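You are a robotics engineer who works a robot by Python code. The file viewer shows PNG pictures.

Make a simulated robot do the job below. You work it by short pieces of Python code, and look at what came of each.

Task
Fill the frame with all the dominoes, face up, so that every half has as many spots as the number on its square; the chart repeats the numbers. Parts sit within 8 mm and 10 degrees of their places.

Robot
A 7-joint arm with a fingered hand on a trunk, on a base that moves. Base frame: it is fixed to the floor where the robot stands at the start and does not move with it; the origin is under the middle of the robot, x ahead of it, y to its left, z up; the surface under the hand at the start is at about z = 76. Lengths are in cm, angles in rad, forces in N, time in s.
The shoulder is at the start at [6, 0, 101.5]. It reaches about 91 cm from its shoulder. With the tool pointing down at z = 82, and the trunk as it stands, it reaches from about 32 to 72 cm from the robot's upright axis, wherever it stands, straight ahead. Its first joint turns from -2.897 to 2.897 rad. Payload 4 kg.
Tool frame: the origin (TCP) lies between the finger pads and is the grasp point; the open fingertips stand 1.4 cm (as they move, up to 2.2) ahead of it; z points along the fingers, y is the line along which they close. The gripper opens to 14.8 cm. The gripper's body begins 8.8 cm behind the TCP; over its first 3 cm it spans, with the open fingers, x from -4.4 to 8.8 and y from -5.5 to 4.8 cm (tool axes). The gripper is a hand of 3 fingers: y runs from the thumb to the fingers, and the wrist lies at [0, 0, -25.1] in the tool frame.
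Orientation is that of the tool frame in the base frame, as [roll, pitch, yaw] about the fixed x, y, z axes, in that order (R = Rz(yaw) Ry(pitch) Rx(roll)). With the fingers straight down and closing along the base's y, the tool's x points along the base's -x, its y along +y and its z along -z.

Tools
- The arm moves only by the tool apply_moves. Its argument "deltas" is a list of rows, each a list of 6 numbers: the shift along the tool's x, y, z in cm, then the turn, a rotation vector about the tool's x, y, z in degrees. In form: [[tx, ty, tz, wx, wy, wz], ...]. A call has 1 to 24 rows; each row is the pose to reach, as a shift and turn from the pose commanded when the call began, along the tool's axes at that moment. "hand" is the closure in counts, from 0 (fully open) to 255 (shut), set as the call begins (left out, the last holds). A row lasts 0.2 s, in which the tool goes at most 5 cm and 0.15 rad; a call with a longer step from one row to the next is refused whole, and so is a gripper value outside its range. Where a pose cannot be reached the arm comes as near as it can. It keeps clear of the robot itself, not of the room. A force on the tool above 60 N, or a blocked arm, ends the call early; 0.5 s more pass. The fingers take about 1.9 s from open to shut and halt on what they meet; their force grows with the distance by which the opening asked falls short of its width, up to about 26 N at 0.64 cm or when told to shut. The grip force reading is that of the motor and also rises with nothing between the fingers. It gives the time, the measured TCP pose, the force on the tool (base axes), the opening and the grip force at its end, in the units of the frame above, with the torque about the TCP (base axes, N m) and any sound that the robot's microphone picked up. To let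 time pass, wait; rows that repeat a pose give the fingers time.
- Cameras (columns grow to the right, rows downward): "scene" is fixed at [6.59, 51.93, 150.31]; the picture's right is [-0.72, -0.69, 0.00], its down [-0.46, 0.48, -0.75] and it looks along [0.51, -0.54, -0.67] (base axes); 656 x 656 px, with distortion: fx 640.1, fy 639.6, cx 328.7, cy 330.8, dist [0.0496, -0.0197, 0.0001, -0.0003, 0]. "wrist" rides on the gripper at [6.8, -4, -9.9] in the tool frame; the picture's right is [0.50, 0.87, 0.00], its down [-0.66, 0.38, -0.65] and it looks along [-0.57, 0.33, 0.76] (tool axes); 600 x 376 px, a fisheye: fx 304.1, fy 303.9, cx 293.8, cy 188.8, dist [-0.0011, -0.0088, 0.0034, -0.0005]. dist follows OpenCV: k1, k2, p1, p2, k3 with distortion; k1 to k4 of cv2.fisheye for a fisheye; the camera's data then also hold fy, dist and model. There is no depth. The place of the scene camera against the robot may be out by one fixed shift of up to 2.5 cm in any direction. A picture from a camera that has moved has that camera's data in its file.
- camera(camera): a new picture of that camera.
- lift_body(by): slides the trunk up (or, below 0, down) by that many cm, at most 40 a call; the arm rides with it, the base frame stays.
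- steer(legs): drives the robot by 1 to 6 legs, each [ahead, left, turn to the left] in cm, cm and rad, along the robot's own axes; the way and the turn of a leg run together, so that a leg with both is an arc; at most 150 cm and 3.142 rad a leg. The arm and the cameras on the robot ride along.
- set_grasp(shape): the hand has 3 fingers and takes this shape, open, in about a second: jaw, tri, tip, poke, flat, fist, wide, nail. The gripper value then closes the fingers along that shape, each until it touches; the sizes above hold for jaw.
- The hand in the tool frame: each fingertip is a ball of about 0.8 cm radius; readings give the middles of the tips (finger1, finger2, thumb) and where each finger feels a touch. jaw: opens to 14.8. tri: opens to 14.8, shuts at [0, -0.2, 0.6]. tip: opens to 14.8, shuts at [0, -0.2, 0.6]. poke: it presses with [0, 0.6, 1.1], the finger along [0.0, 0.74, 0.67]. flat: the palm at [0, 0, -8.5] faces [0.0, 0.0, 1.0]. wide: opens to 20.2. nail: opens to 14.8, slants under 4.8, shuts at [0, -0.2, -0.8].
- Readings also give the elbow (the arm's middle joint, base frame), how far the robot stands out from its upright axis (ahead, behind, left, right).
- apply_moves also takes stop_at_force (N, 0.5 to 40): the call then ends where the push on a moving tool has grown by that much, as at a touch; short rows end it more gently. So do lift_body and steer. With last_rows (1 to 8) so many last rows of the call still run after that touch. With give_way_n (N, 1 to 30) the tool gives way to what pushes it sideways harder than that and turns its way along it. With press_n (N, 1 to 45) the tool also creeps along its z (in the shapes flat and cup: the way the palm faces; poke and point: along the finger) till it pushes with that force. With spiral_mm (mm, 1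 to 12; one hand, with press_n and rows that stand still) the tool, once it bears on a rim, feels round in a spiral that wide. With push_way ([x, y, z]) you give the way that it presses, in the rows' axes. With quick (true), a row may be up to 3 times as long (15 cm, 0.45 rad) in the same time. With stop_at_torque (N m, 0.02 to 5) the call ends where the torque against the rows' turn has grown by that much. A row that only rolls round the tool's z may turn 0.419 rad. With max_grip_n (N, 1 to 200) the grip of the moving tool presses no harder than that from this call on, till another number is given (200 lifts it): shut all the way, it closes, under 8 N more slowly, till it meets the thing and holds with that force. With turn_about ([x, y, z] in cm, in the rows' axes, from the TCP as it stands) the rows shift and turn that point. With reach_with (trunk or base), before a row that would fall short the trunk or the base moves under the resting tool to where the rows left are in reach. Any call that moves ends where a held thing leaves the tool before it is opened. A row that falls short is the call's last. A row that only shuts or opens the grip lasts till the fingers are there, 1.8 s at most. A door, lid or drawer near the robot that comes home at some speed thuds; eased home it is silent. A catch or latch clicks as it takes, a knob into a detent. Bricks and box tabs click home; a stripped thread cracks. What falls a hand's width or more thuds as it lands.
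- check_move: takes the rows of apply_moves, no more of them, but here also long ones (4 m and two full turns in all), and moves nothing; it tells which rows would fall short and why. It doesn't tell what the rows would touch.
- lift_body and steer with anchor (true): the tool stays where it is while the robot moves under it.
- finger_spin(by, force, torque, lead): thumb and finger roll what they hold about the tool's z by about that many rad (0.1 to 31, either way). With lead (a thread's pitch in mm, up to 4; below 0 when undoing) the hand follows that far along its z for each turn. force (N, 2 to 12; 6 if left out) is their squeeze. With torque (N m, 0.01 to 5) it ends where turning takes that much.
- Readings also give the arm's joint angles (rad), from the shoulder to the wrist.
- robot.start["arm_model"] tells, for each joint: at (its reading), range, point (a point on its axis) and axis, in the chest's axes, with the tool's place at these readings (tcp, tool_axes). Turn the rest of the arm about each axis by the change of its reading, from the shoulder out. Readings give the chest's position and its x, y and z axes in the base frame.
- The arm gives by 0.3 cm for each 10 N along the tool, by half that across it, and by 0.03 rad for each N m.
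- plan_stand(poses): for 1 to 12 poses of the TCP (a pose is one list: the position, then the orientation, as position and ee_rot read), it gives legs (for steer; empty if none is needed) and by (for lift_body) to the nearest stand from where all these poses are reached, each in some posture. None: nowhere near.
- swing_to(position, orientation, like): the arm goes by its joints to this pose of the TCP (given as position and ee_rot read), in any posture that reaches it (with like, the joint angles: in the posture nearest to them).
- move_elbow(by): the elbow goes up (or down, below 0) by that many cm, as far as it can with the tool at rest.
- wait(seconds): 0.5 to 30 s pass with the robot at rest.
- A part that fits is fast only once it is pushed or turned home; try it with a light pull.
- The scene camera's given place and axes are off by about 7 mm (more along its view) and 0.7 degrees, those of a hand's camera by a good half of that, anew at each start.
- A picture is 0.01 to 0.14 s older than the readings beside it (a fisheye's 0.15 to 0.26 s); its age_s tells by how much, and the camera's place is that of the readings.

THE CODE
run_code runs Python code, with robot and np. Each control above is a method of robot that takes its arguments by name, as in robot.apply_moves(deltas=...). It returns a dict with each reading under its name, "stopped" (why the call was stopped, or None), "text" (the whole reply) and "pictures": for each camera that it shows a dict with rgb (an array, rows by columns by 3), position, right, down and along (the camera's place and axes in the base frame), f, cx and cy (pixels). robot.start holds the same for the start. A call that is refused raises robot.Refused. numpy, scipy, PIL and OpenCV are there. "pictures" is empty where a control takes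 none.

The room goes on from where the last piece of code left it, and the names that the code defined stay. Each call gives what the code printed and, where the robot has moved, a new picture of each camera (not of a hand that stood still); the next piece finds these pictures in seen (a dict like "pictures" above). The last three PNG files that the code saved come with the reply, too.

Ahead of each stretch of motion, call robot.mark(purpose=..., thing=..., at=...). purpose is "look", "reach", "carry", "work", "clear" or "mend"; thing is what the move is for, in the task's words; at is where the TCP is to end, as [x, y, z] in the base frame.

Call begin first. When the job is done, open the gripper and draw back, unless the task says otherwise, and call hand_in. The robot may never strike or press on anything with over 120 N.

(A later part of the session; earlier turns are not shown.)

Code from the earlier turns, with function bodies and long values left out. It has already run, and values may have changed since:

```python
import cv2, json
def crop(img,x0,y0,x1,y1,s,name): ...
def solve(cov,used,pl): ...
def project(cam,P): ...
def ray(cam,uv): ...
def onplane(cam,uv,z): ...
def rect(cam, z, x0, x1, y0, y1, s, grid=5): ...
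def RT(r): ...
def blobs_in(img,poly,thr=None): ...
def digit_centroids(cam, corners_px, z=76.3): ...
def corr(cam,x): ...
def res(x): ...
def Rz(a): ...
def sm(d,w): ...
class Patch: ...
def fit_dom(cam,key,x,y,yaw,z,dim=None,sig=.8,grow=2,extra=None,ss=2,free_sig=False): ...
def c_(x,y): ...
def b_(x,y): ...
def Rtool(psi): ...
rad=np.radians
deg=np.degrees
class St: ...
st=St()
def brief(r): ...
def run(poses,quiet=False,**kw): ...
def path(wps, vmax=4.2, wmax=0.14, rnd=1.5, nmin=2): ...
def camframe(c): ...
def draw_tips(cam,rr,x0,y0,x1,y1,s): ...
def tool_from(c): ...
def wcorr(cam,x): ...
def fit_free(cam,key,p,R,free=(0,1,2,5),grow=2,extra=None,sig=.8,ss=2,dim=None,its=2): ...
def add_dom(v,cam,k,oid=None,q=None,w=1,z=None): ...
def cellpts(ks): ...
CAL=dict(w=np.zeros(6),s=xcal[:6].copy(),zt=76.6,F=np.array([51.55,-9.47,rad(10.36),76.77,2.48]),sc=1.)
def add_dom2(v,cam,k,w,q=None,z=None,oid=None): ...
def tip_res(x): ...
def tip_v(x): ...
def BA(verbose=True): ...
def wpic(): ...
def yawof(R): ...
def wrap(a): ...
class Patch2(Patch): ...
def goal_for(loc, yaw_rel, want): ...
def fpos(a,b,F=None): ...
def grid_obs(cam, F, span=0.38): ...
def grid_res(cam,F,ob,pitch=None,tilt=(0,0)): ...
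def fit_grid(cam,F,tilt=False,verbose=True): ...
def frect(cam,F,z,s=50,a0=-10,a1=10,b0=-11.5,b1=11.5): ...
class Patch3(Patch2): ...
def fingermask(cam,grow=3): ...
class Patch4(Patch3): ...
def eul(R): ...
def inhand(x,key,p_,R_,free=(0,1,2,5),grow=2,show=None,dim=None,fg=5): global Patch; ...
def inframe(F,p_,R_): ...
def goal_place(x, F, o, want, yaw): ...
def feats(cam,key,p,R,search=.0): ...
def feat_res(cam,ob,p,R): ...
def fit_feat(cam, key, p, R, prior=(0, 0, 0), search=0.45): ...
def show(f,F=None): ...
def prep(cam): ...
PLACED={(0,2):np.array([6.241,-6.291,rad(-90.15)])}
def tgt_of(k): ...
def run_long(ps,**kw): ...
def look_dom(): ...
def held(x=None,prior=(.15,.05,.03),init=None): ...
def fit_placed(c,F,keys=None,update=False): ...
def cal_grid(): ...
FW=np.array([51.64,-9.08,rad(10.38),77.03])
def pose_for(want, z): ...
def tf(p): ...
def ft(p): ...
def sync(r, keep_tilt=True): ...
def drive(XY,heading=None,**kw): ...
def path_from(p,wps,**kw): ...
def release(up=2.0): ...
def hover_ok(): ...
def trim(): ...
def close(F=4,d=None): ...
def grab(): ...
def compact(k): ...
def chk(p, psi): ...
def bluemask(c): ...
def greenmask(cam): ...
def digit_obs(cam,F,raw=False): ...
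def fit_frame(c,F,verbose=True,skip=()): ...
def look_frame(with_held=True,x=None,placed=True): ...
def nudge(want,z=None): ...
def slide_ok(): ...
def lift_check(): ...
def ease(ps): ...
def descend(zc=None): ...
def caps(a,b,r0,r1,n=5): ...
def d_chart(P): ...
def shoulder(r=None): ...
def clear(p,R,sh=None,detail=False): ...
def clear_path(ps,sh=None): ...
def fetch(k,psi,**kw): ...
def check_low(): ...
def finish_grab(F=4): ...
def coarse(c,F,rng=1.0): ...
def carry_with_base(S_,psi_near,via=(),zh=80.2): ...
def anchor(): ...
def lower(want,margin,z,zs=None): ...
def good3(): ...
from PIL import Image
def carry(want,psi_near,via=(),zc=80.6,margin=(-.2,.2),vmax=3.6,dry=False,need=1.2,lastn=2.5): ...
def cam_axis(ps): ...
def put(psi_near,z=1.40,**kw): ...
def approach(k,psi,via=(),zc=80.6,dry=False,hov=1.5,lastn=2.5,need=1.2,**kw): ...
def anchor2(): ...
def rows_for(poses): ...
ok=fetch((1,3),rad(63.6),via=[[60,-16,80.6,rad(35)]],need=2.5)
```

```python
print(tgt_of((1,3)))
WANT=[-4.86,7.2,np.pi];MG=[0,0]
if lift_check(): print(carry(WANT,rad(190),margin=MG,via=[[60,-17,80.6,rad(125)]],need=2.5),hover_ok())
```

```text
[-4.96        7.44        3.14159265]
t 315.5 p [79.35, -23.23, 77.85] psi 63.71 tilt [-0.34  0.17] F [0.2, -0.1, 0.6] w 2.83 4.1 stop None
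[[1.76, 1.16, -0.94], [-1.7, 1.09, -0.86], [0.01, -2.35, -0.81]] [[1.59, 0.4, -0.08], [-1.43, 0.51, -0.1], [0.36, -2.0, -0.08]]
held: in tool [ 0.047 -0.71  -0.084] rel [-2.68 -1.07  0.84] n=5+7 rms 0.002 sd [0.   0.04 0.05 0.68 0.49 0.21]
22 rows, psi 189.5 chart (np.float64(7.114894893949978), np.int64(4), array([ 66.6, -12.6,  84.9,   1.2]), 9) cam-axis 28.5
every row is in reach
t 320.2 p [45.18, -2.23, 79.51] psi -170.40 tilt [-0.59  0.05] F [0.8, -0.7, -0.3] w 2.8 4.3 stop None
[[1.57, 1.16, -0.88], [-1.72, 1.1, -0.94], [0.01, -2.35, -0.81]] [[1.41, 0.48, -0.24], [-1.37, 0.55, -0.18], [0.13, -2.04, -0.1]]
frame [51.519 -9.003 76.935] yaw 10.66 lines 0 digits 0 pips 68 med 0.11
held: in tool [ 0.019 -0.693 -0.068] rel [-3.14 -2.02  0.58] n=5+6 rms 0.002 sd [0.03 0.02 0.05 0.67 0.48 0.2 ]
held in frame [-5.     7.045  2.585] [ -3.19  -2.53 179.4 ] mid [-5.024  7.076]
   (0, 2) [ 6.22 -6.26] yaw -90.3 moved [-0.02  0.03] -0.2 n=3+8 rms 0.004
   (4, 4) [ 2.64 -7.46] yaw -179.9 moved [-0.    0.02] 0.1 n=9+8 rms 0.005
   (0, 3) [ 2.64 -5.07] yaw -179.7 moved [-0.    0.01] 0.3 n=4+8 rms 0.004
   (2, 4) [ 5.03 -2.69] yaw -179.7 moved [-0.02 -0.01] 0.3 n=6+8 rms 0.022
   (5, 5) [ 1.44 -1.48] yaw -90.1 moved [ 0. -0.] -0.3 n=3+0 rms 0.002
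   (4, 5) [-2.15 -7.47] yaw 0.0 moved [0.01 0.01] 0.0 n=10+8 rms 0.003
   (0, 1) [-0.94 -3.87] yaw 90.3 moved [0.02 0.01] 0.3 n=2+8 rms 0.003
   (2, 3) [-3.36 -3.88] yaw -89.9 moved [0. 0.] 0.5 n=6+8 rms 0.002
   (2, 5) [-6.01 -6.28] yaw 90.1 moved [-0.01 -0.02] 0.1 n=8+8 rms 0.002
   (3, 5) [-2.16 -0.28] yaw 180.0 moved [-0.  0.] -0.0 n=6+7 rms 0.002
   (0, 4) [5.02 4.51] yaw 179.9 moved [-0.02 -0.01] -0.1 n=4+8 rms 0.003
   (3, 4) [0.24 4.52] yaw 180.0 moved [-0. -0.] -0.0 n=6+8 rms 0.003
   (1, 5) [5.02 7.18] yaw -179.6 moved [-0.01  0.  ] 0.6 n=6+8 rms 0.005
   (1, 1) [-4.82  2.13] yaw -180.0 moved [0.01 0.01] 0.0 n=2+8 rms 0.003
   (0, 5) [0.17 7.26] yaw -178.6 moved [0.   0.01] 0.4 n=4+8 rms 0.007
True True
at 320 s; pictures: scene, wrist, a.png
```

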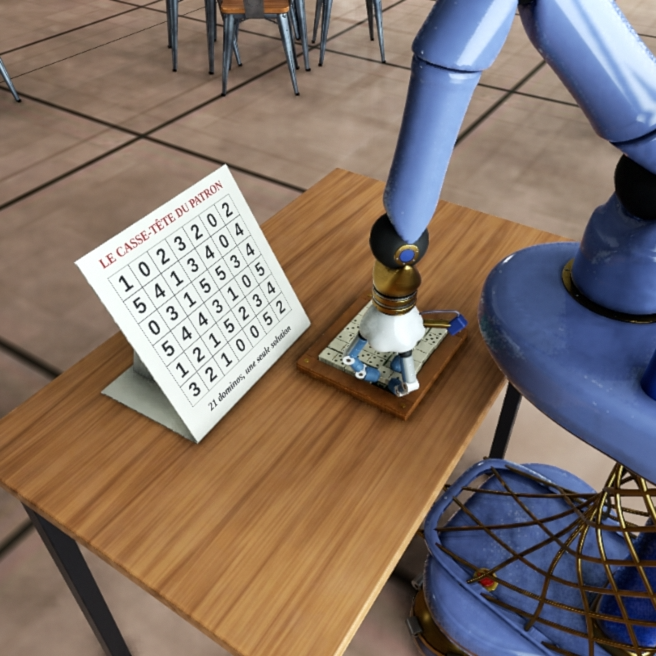

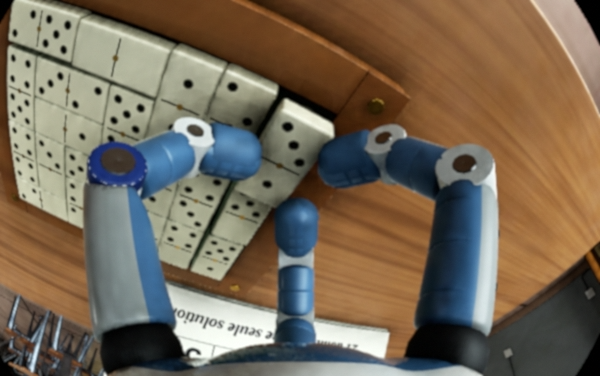

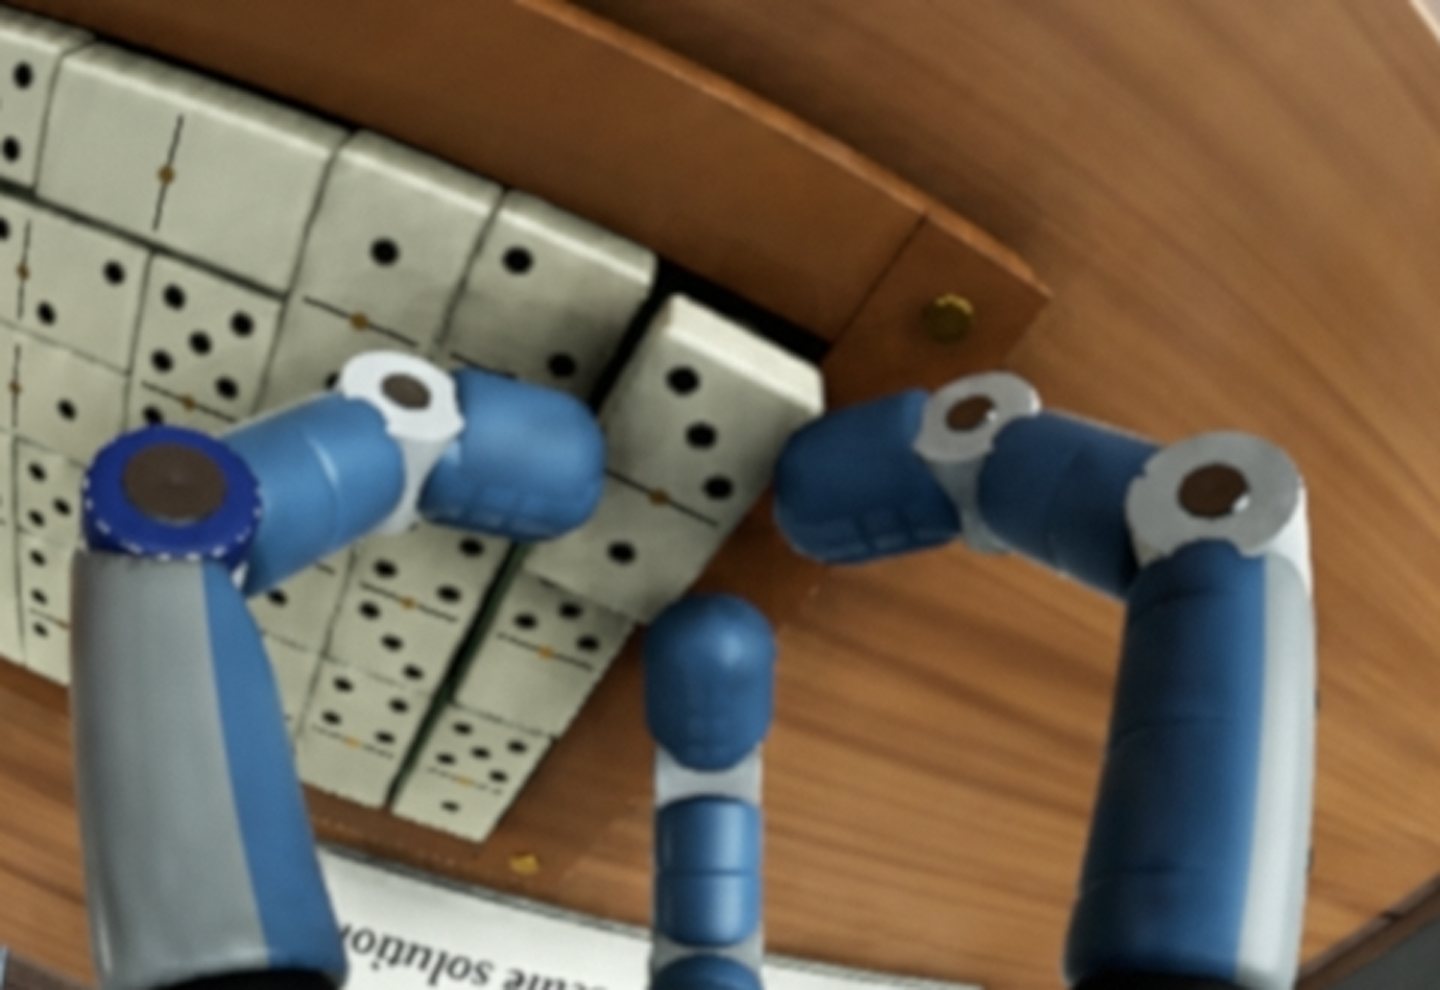

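```python
WANT=[-4.84,7.2,np.pi]
lower(WANT,MG,1.40,1.50)
mid=(st.pf-st.Rf[:,2]*.55)[:2]
if slide_ok() and st.pf[2]<1.53 and abs(mid[0]+4.84)<.15: print(release())
```

```text
step [ 0.15  0.16 -1.09] [ 0.   0.  -0.1] 0.6
t 321.7 p [45.46, -2.23, 78.24] psi -169.88 tilt [-0.46 -0.05] F [0.5, 0.4, 0.0] w 2.8 4.1 stop None
[[1.57, 1.16, -0.88], [-1.72, 1.1, -0.94], [0.01, -2.35, -0.81]] [[1.45, 0.47, -0.23], [-1.4, 0.49, -0.25], [0.17, -1.87, -0.04]]
frame [51.607 -9.05  77.101] yaw 10.27 lines 0 digits 0 pips 54 med 0.15
held: in tool [ 0.02  -0.693 -0.069] rel [-3.05 -2.06  0.58] n=5+6 rms 0.002 sd [0.03 0.02 0.05 0.67 0.48 0.2 ]
held in frame [-4.736  7.138  1.372] [  -3.19   -2.51 -179.5 ] mid [-4.76   7.168]
frame [51.558 -9.059 77.26 ] yaw 10.41 lines 0 digits 0 pips 67 med 0.09
   (0, 2) [ 6.22 -6.26] yaw -90.0 moved [-0.02  0.02] 0.1 n=3+8 rms 0.004
   (4, 4) [ 2.64 -7.47] yaw -179.9 moved [-0.    0.01] 0.1 n=9+8 rms 0.004
   (0, 3) [ 2.64 -5.08] yaw -180.0 moved [-0.  0.] 0.0 n=4+8 rms 0.004
   (2, 4) [ 5.02 -2.68] yaw -179.8 moved [-0.02  0.01] 0.2 n=4+4 rms 0.010
   (5, 5) [ 1.44 -1.48] yaw -90.1 moved [ 0. -0.] -0.2 n=2+0 rms 0.001
   (4, 5) [-2.15 -7.48] yaw 0.1 moved [0.01 0.  ] 0.1 n=10+8 rms 0.003
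   (0, 1) [-0.96 -3.88] yaw 89.6 moved [-0.  0.] -0.4 n=2+8 rms 0.002
   (2, 3) [-3.36 -3.88] yaw -90.0 moved [-0.  0.] 0.4 n=6+8 rms 0.002
   (2, 5) [-6.02 -6.28] yaw 90.0 moved [-0.01 -0.02] 0.1 n=6+7 rms 0.002
   (3, 5) [-2.17 -0.28] yaw 180.0 moved [-0.01 -0.  ] -0.0 n=7+8 rms 0.002
   (0, 4) [5.03 4.51] yaw 179.8 moved [-0.01 -0.01] -0.2 n=5+8 rms 0.005
   (3, 4) [0.23 4.51] yaw -179.9 moved [-0.01 -0.01] 0.1 n=6+8 rms 0.003
   (1, 5) [5.02 7.17] yaw 179.8 moved [-0. -0.] -0.0 n=7+8 rms 0.012
   (1, 1) [-4.83  2.13] yaw -179.7 moved [0.   0.01] 0.3 n=2+8 rms 0.002
   (0, 5) [0.18 7.25] yaw -179.1 moved [0.01 0.01] -0.1 n=6+8 rms 0.003
   (2, 2) [-4.89  4.53] yaw 180.0 moved [0.01 0.01] 0.0 n=3+8 rms 0.001
   (1, 3) [-4.78  7.15] yaw -178.3 moved [-0.02 -0.02] 1.2 n=5+8 rms 0.002
check [-4.793  7.142  1.126] [  -0.01   -0.53 -178.26] n=5+8 rms 0.001 sd [0.05 0.03 0.09 0.77 0.85 0.22]
True
at 324 s; pictures: scene, wrist, a.png, b.png
```

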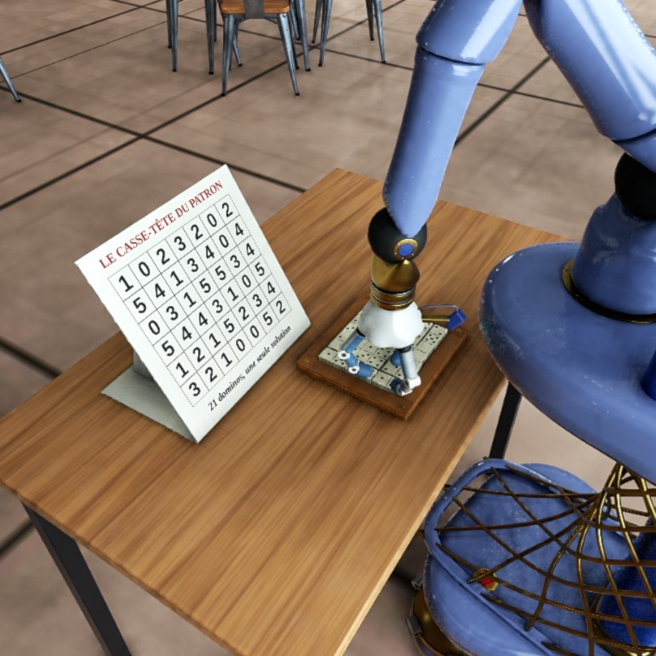

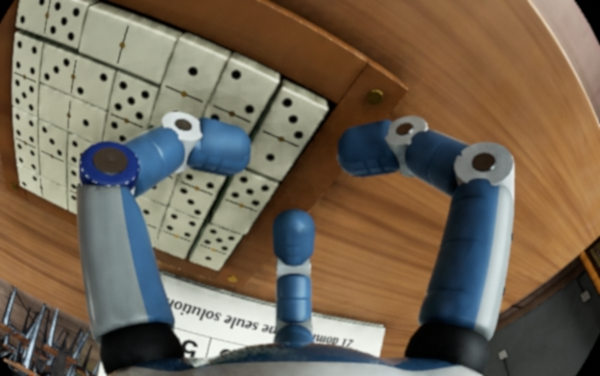

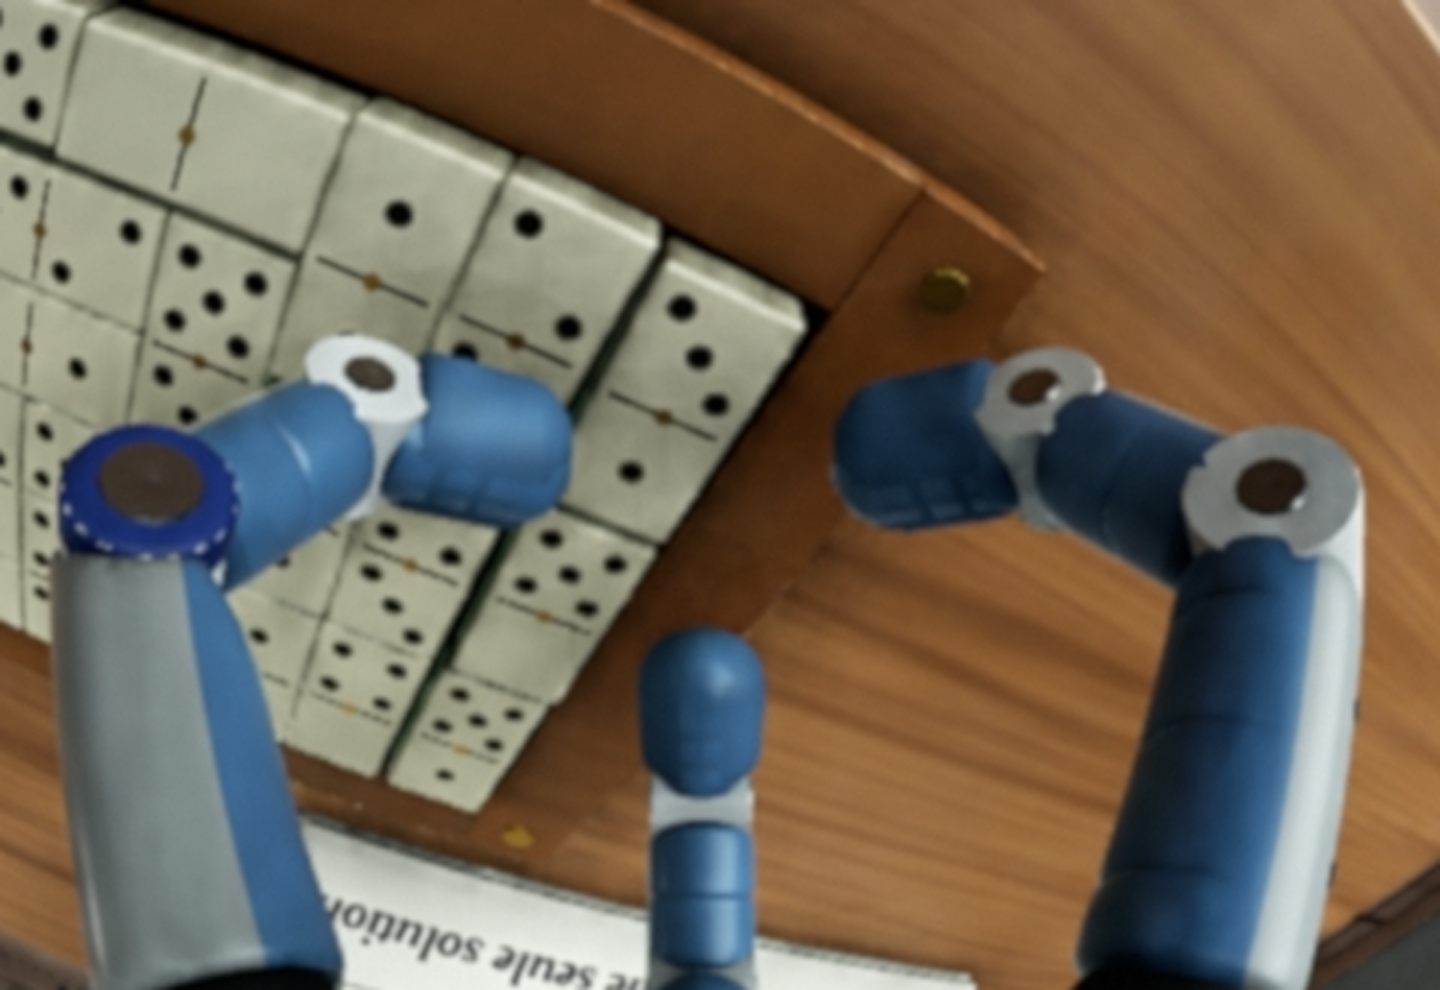

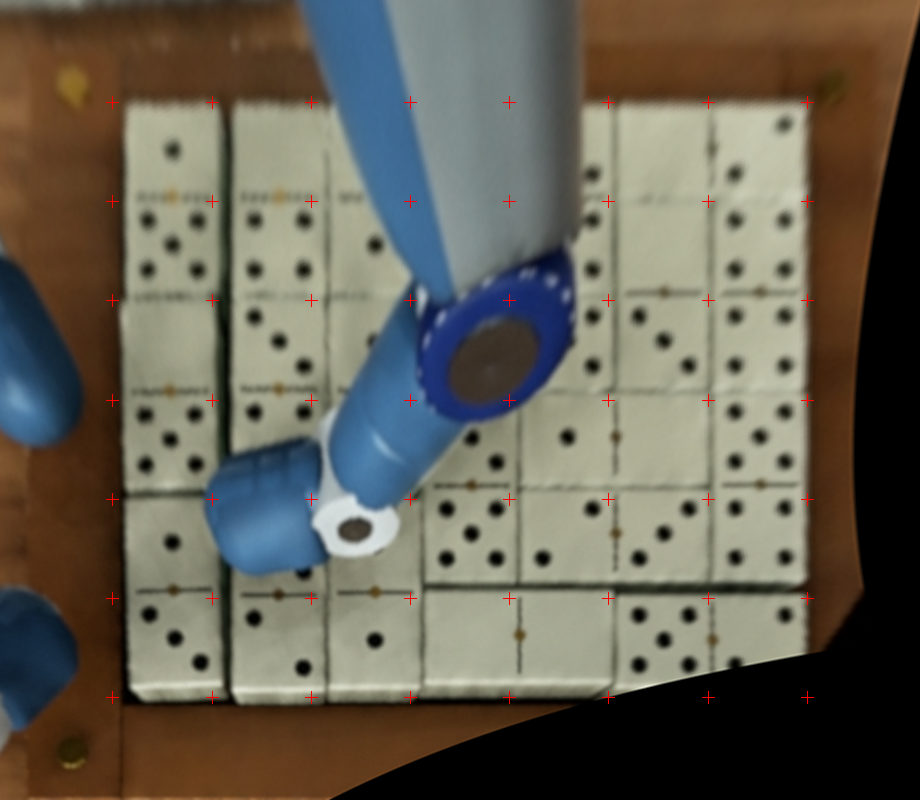

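```python
a=st.p.copy();end=[54,-21,94]
robot.mark(purpose='clear',thing='frame with all the dominoes',at=[float(v) for v in end])
pre=[(a+[0,0,1.8],st.R)]
ps=pre+ease(path_from(pre[0][0],[[a[0]+1,a[1],86.5,st.psi],[51.5,-9,91.5,st.psi],[*end,st.psi]],rnd=1.5))
print(len(ps),clear_path(ps),cam_axis(ps))
ck=robot.check_move(deltas=[[float(v) for v in x] for x in rows_for(ps)])['text'];print(ck)
if 'fall short' not in ck and cam_axis(ps)>27:
    run(ps,hand=0)
    x=wpic();c=wcorr(x,CAL['w']);st.k=None
    F_=coarse(c,FW);F_=fit_frame(c,F_);Image.fromarray(frect(c,F_,1.1,s=40)).save('a.png')
    s_=robot.camera(camera='scene')['pictures']['scene'];crop(s_['rgb'],280,270,490,430,6,'b.png')
    print(st.last['text'])
```

```text
12 (np.float64(14.535805829694018), np.int64(19), array([49.3,  1.1, 82.5,  1. ]), 1) 28.750975211525816
every row is in reach
fingertips at the last pose, as now bent (base frame): [[51.4, -20.0, 94.7], [56.2, -19.3, 94.7], [54.5, -23.9, 94.7]]
t 326.0 p [53.97, -21.21, 94.04] psi -169.82 tilt [-0.56  0.22] F [0.2, -0.4, -0.2] w 14.81 0.1 stop None
coarse [-0.04 -0.16] 69.4 15.7
frame [51.524 -9.206 76.939] yaw 10.32 lines 0 digits 0 pips 97 med 0.07
time_s: 326.0
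position: [53.97, -21.21, 94.04]
ee_rot: [3.136, -0.009, -2.964]
contact_force: [0.2, -0.4, -0.2]
torque: [0.02, 0.0, 0.01]
grip_width: 14.81
grasp_force: 0.1
shape: nail
fingertips: [[7.1, 4.09, 0.62], [-7.11, 4.15, 0.56], [-0.01, -8.15, 0.64]]
joint angles: [-0.19, 0.159, -0.005, 2.393, 0.01, 0.597, -1.569]
elbow: [33.38, -24.79, 144.08]
joints allow a turn about the tool's z of: [5.585, -1.571]
trunk travel left (down, up): [-54.7, 4.3]
robot x, y, heading: [18.85, -26.76, 0.005]
stands out: [42.8, 34.3, 32.5, 32.1]
chest position: [18.67, -27.01, 111.1]
chest axes: [[1.0, 0.004, -0.0001], [-0.004, 1.0, 0.0], [0.0001, 0.0, 1.0]]
at 326 s; pictures: scene, wrist, a.png, b.png
```

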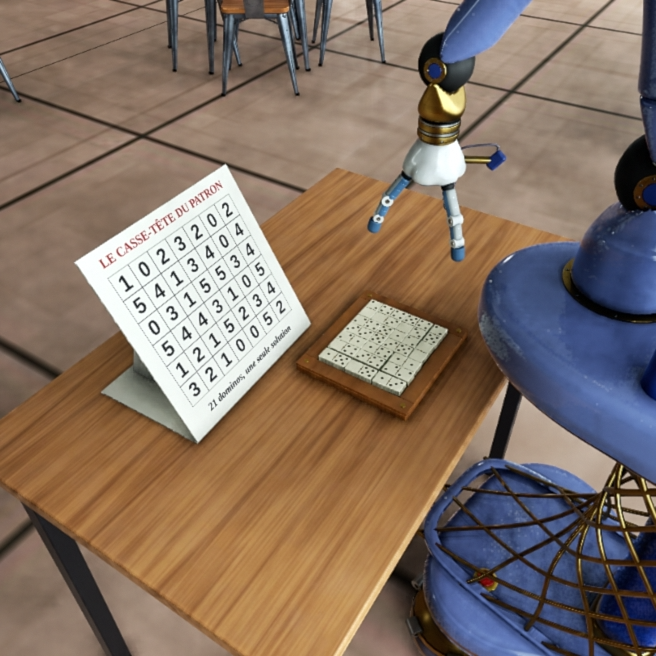

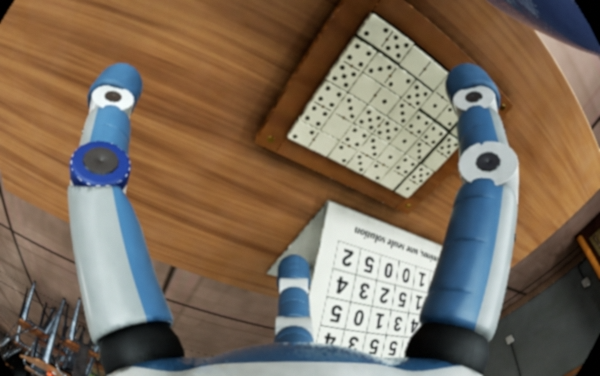

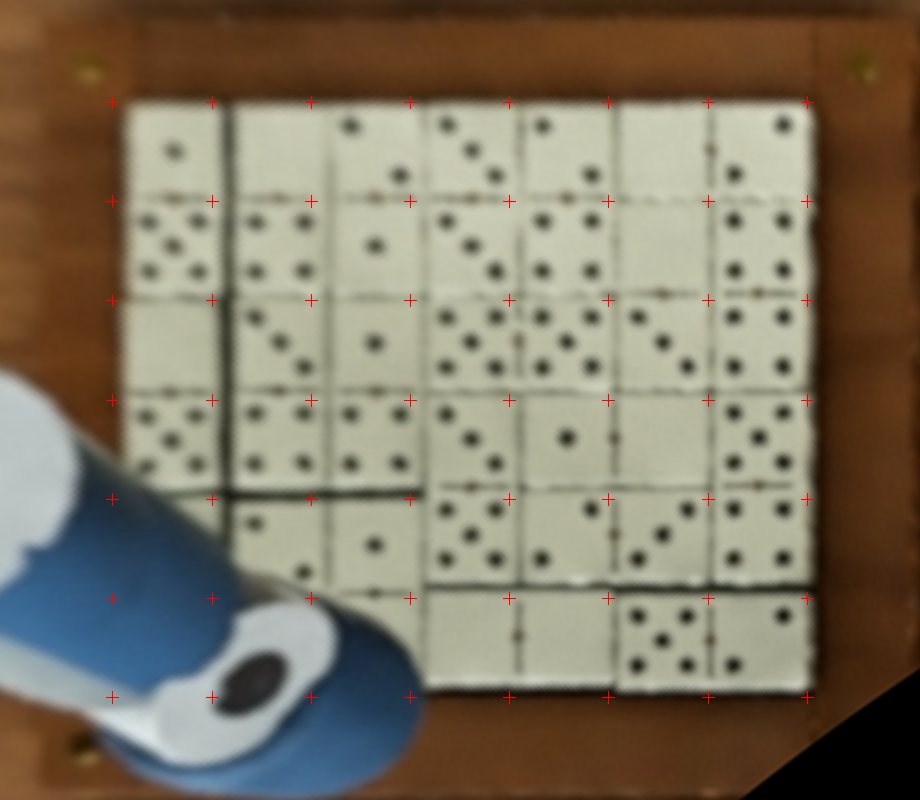

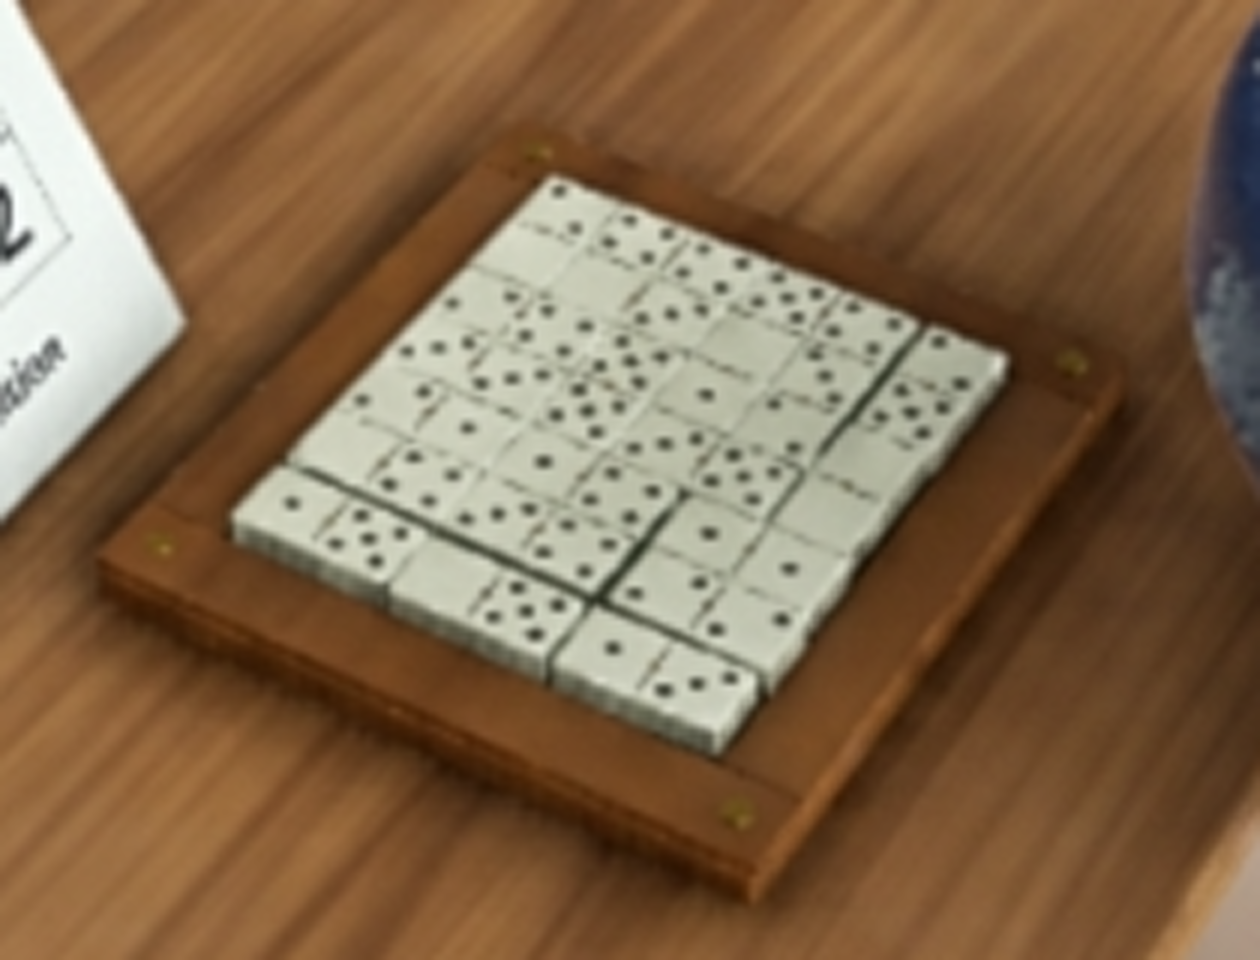

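```python
out=fit_placed(c,F_)
worst=0;wy=0
for k,q in PLACED.items():
    if k in out and out[k][1]['n']>=3 and out[k][1]['rms']<.012: q=out[k][0]
    t=tgt_of(k);d=np.hypot(*(q[:2]-t[:2]));dy=deg(wrap(2*(q[2]-t[2]))/2 if k[0]==k[1] else wrap(q[2]-t[2]));worst=max(worst,d);wy=max(wy,abs(dy))
    print(k,'%.1f mm %.1f deg'%(d*10,dy),end=' | ')
print('\n',len(PLACED),'worst %.1f mm %.1f deg'%(worst*10,wy))
A0=robot.start['pictures']['scene']['rgb'];A1=s_['rgb']
g0=cv2.cvtColor(A0,cv2.COLOR_RGB2GRAY).astype(np.float32);g1=cv2.cvtColor(A1,cv2.COLOR_RGB2GRAY).astype(np.float32)
for nm,(x0,y0,x1,y1) in dict(chart_top=(70,230,150,300),chart_low=(170,380,240,450),frame_l=(290,345,318,385),frame_n=(385,398,425,425)).items():
    print(nm,np.round(cv2.phaseCorrelate(g0[y0:y1,x0:x1].copy(),g1[y0:y1,x0:x1].copy(),cv2.createHanningWindow((x1-x0,y1-y0),cv2.CV_32F))[0],2))
Image.fromarray(np.hstack([A0,A1])).save('a.png')
```

```text
(0, 2) [ 6.25 -6.28] yaw -89.9 moved [ 0.03 -0.01] 0.1 n=3+8 rms 0.003
   (4, 4) [ 2.66 -7.47] yaw 179.9 moved [0.01 0.  ] -0.2 n=9+8 rms 0.005
   (0, 3) [ 2.65 -5.08] yaw 179.8 moved [ 0.01 -0.  ] -0.2 n=4+7 rms 0.004
   (2, 4) [ 5.04 -2.68] yaw 179.9 moved [-0. -0.] -0.1 n=7+8 rms 0.006
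   (3, 3) [ 5.03 -0.29] yaw -0.5 moved [-0.01 -0.01] -0.5 n=7+8 rms 0.006
   (5, 5) [ 1.44 -1.48] yaw -89.8 moved [ 0. -0.] 0.0 n=11+6 rms 0.007
   (4, 5) [-2.15 -7.47] yaw -0.0 moved [0.   0.01] -0.1 n=10+8 rms 0.003
   (0, 1) [-0.96 -3.87] yaw 90.0 moved [0.   0.01] 0.0 n=2+8 rms 0.002
   (2, 3) [-3.36 -3.87] yaw -90.2 moved [0.   0.01] -0.2 n=6+8 rms 0.004
   (2, 5) [-6.02 -6.26] yaw 90.1 moved [-0.    0.02] 0.0 n=8+8 rms 0.003
   (3, 5) [-2.17 -0.28] yaw 180.0 moved [-0.01  0.  ] -0.0 n=9+7 rms 0.005
   (1, 2) [5.04 2.11] yaw 0.1 moved [-0.   -0.01] 0.1 n=4+7 rms 0.007
   (1, 4) [0.22 2.12] yaw -179.9 moved [-0.01 -0.  ] 0.1 n=6+8 rms 0.006
   (0, 4) [5.02 4.5 ] yaw -179.7 moved [-0.   -0.01] 0.5 n=5+5 rms 0.007
   (3, 4) [0.24 4.5 ] yaw 179.7 moved [ 0.   -0.01] -0.3 n=8+8 rms 0.005
   (1, 5) [5.02 7.15] yaw 179.7 moved [ 0.   -0.02] -0.1 n=7+6 rms 0.010
   (1, 1) [-4.83  2.14] yaw 179.6 moved [-0.    0.02] -0.4 n=2+7 rms 0.001
   (0, 5) [0.17 7.24] yaw -178.6 moved [-0.   -0.01] 0.5 n=5+8 rms 0.006
   (2, 2) [-4.89  4.52] yaw -179.9 moved [-0.   -0.01] 0.1 n=2+6 rms 0.019
(0, 2) 0.9 mm 0.1 deg | (4, 4) 1.8 mm -0.1 deg | (0, 3) 2.1 mm -0.2 deg | (2, 4) 2.2 mm -0.1 deg | (3, 3) 3.0 mm -0.5 deg | (5, 5) 3.2 mm 0.2 deg | (4, 5) 3.4 mm -0.0 deg | (0, 1) 3.2 mm 0.0 deg | (2, 3) 3.9 mm -0.2 deg | (2, 5) 1.9 mm 0.1 deg | (3, 5) 4.1 mm -0.0 deg | (1, 2) 3.8 mm 0.1 deg | (1, 4) 4.2 mm 0.1 deg | (0, 4) 4.7 mm 0.3 deg | (3, 4) 5.2 mm -0.3 deg | (1, 5) 3.0 mm -0.3 deg | (0, 0) 3.6 mm -0.1 deg | (1, 1) 3.8 mm 0.0 deg | (0, 5) 2.7 mm 1.4 deg | (2, 2) 4.4 mm -0.0 deg | (1, 3) 3.4 mm 1.7 deg | 
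 21 worst 5.2 mm 1.7 deg
chart_top [-0. -0.]
chart_low [-0.01  0.01]
frame_l [-0.44 -0.22]
frame_n [-0.81  0.51]
at 326 s; pictures: a.png
```

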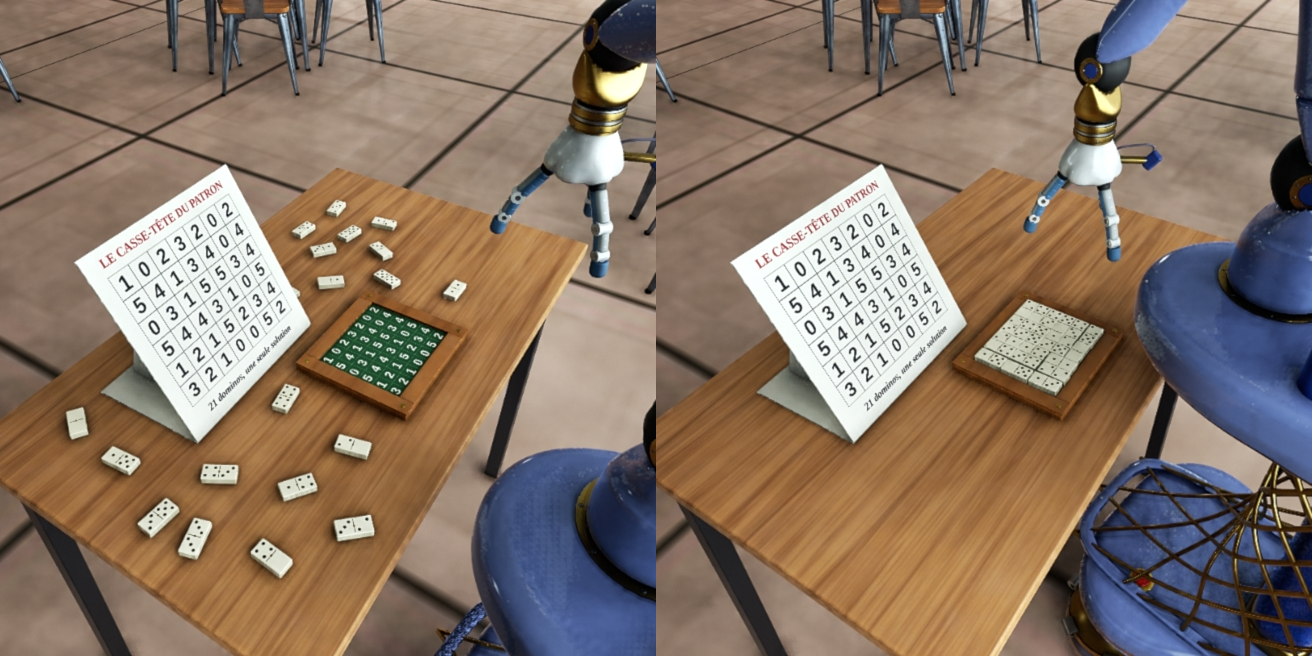

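Request:
hand_in()

```text
Handed in.
```

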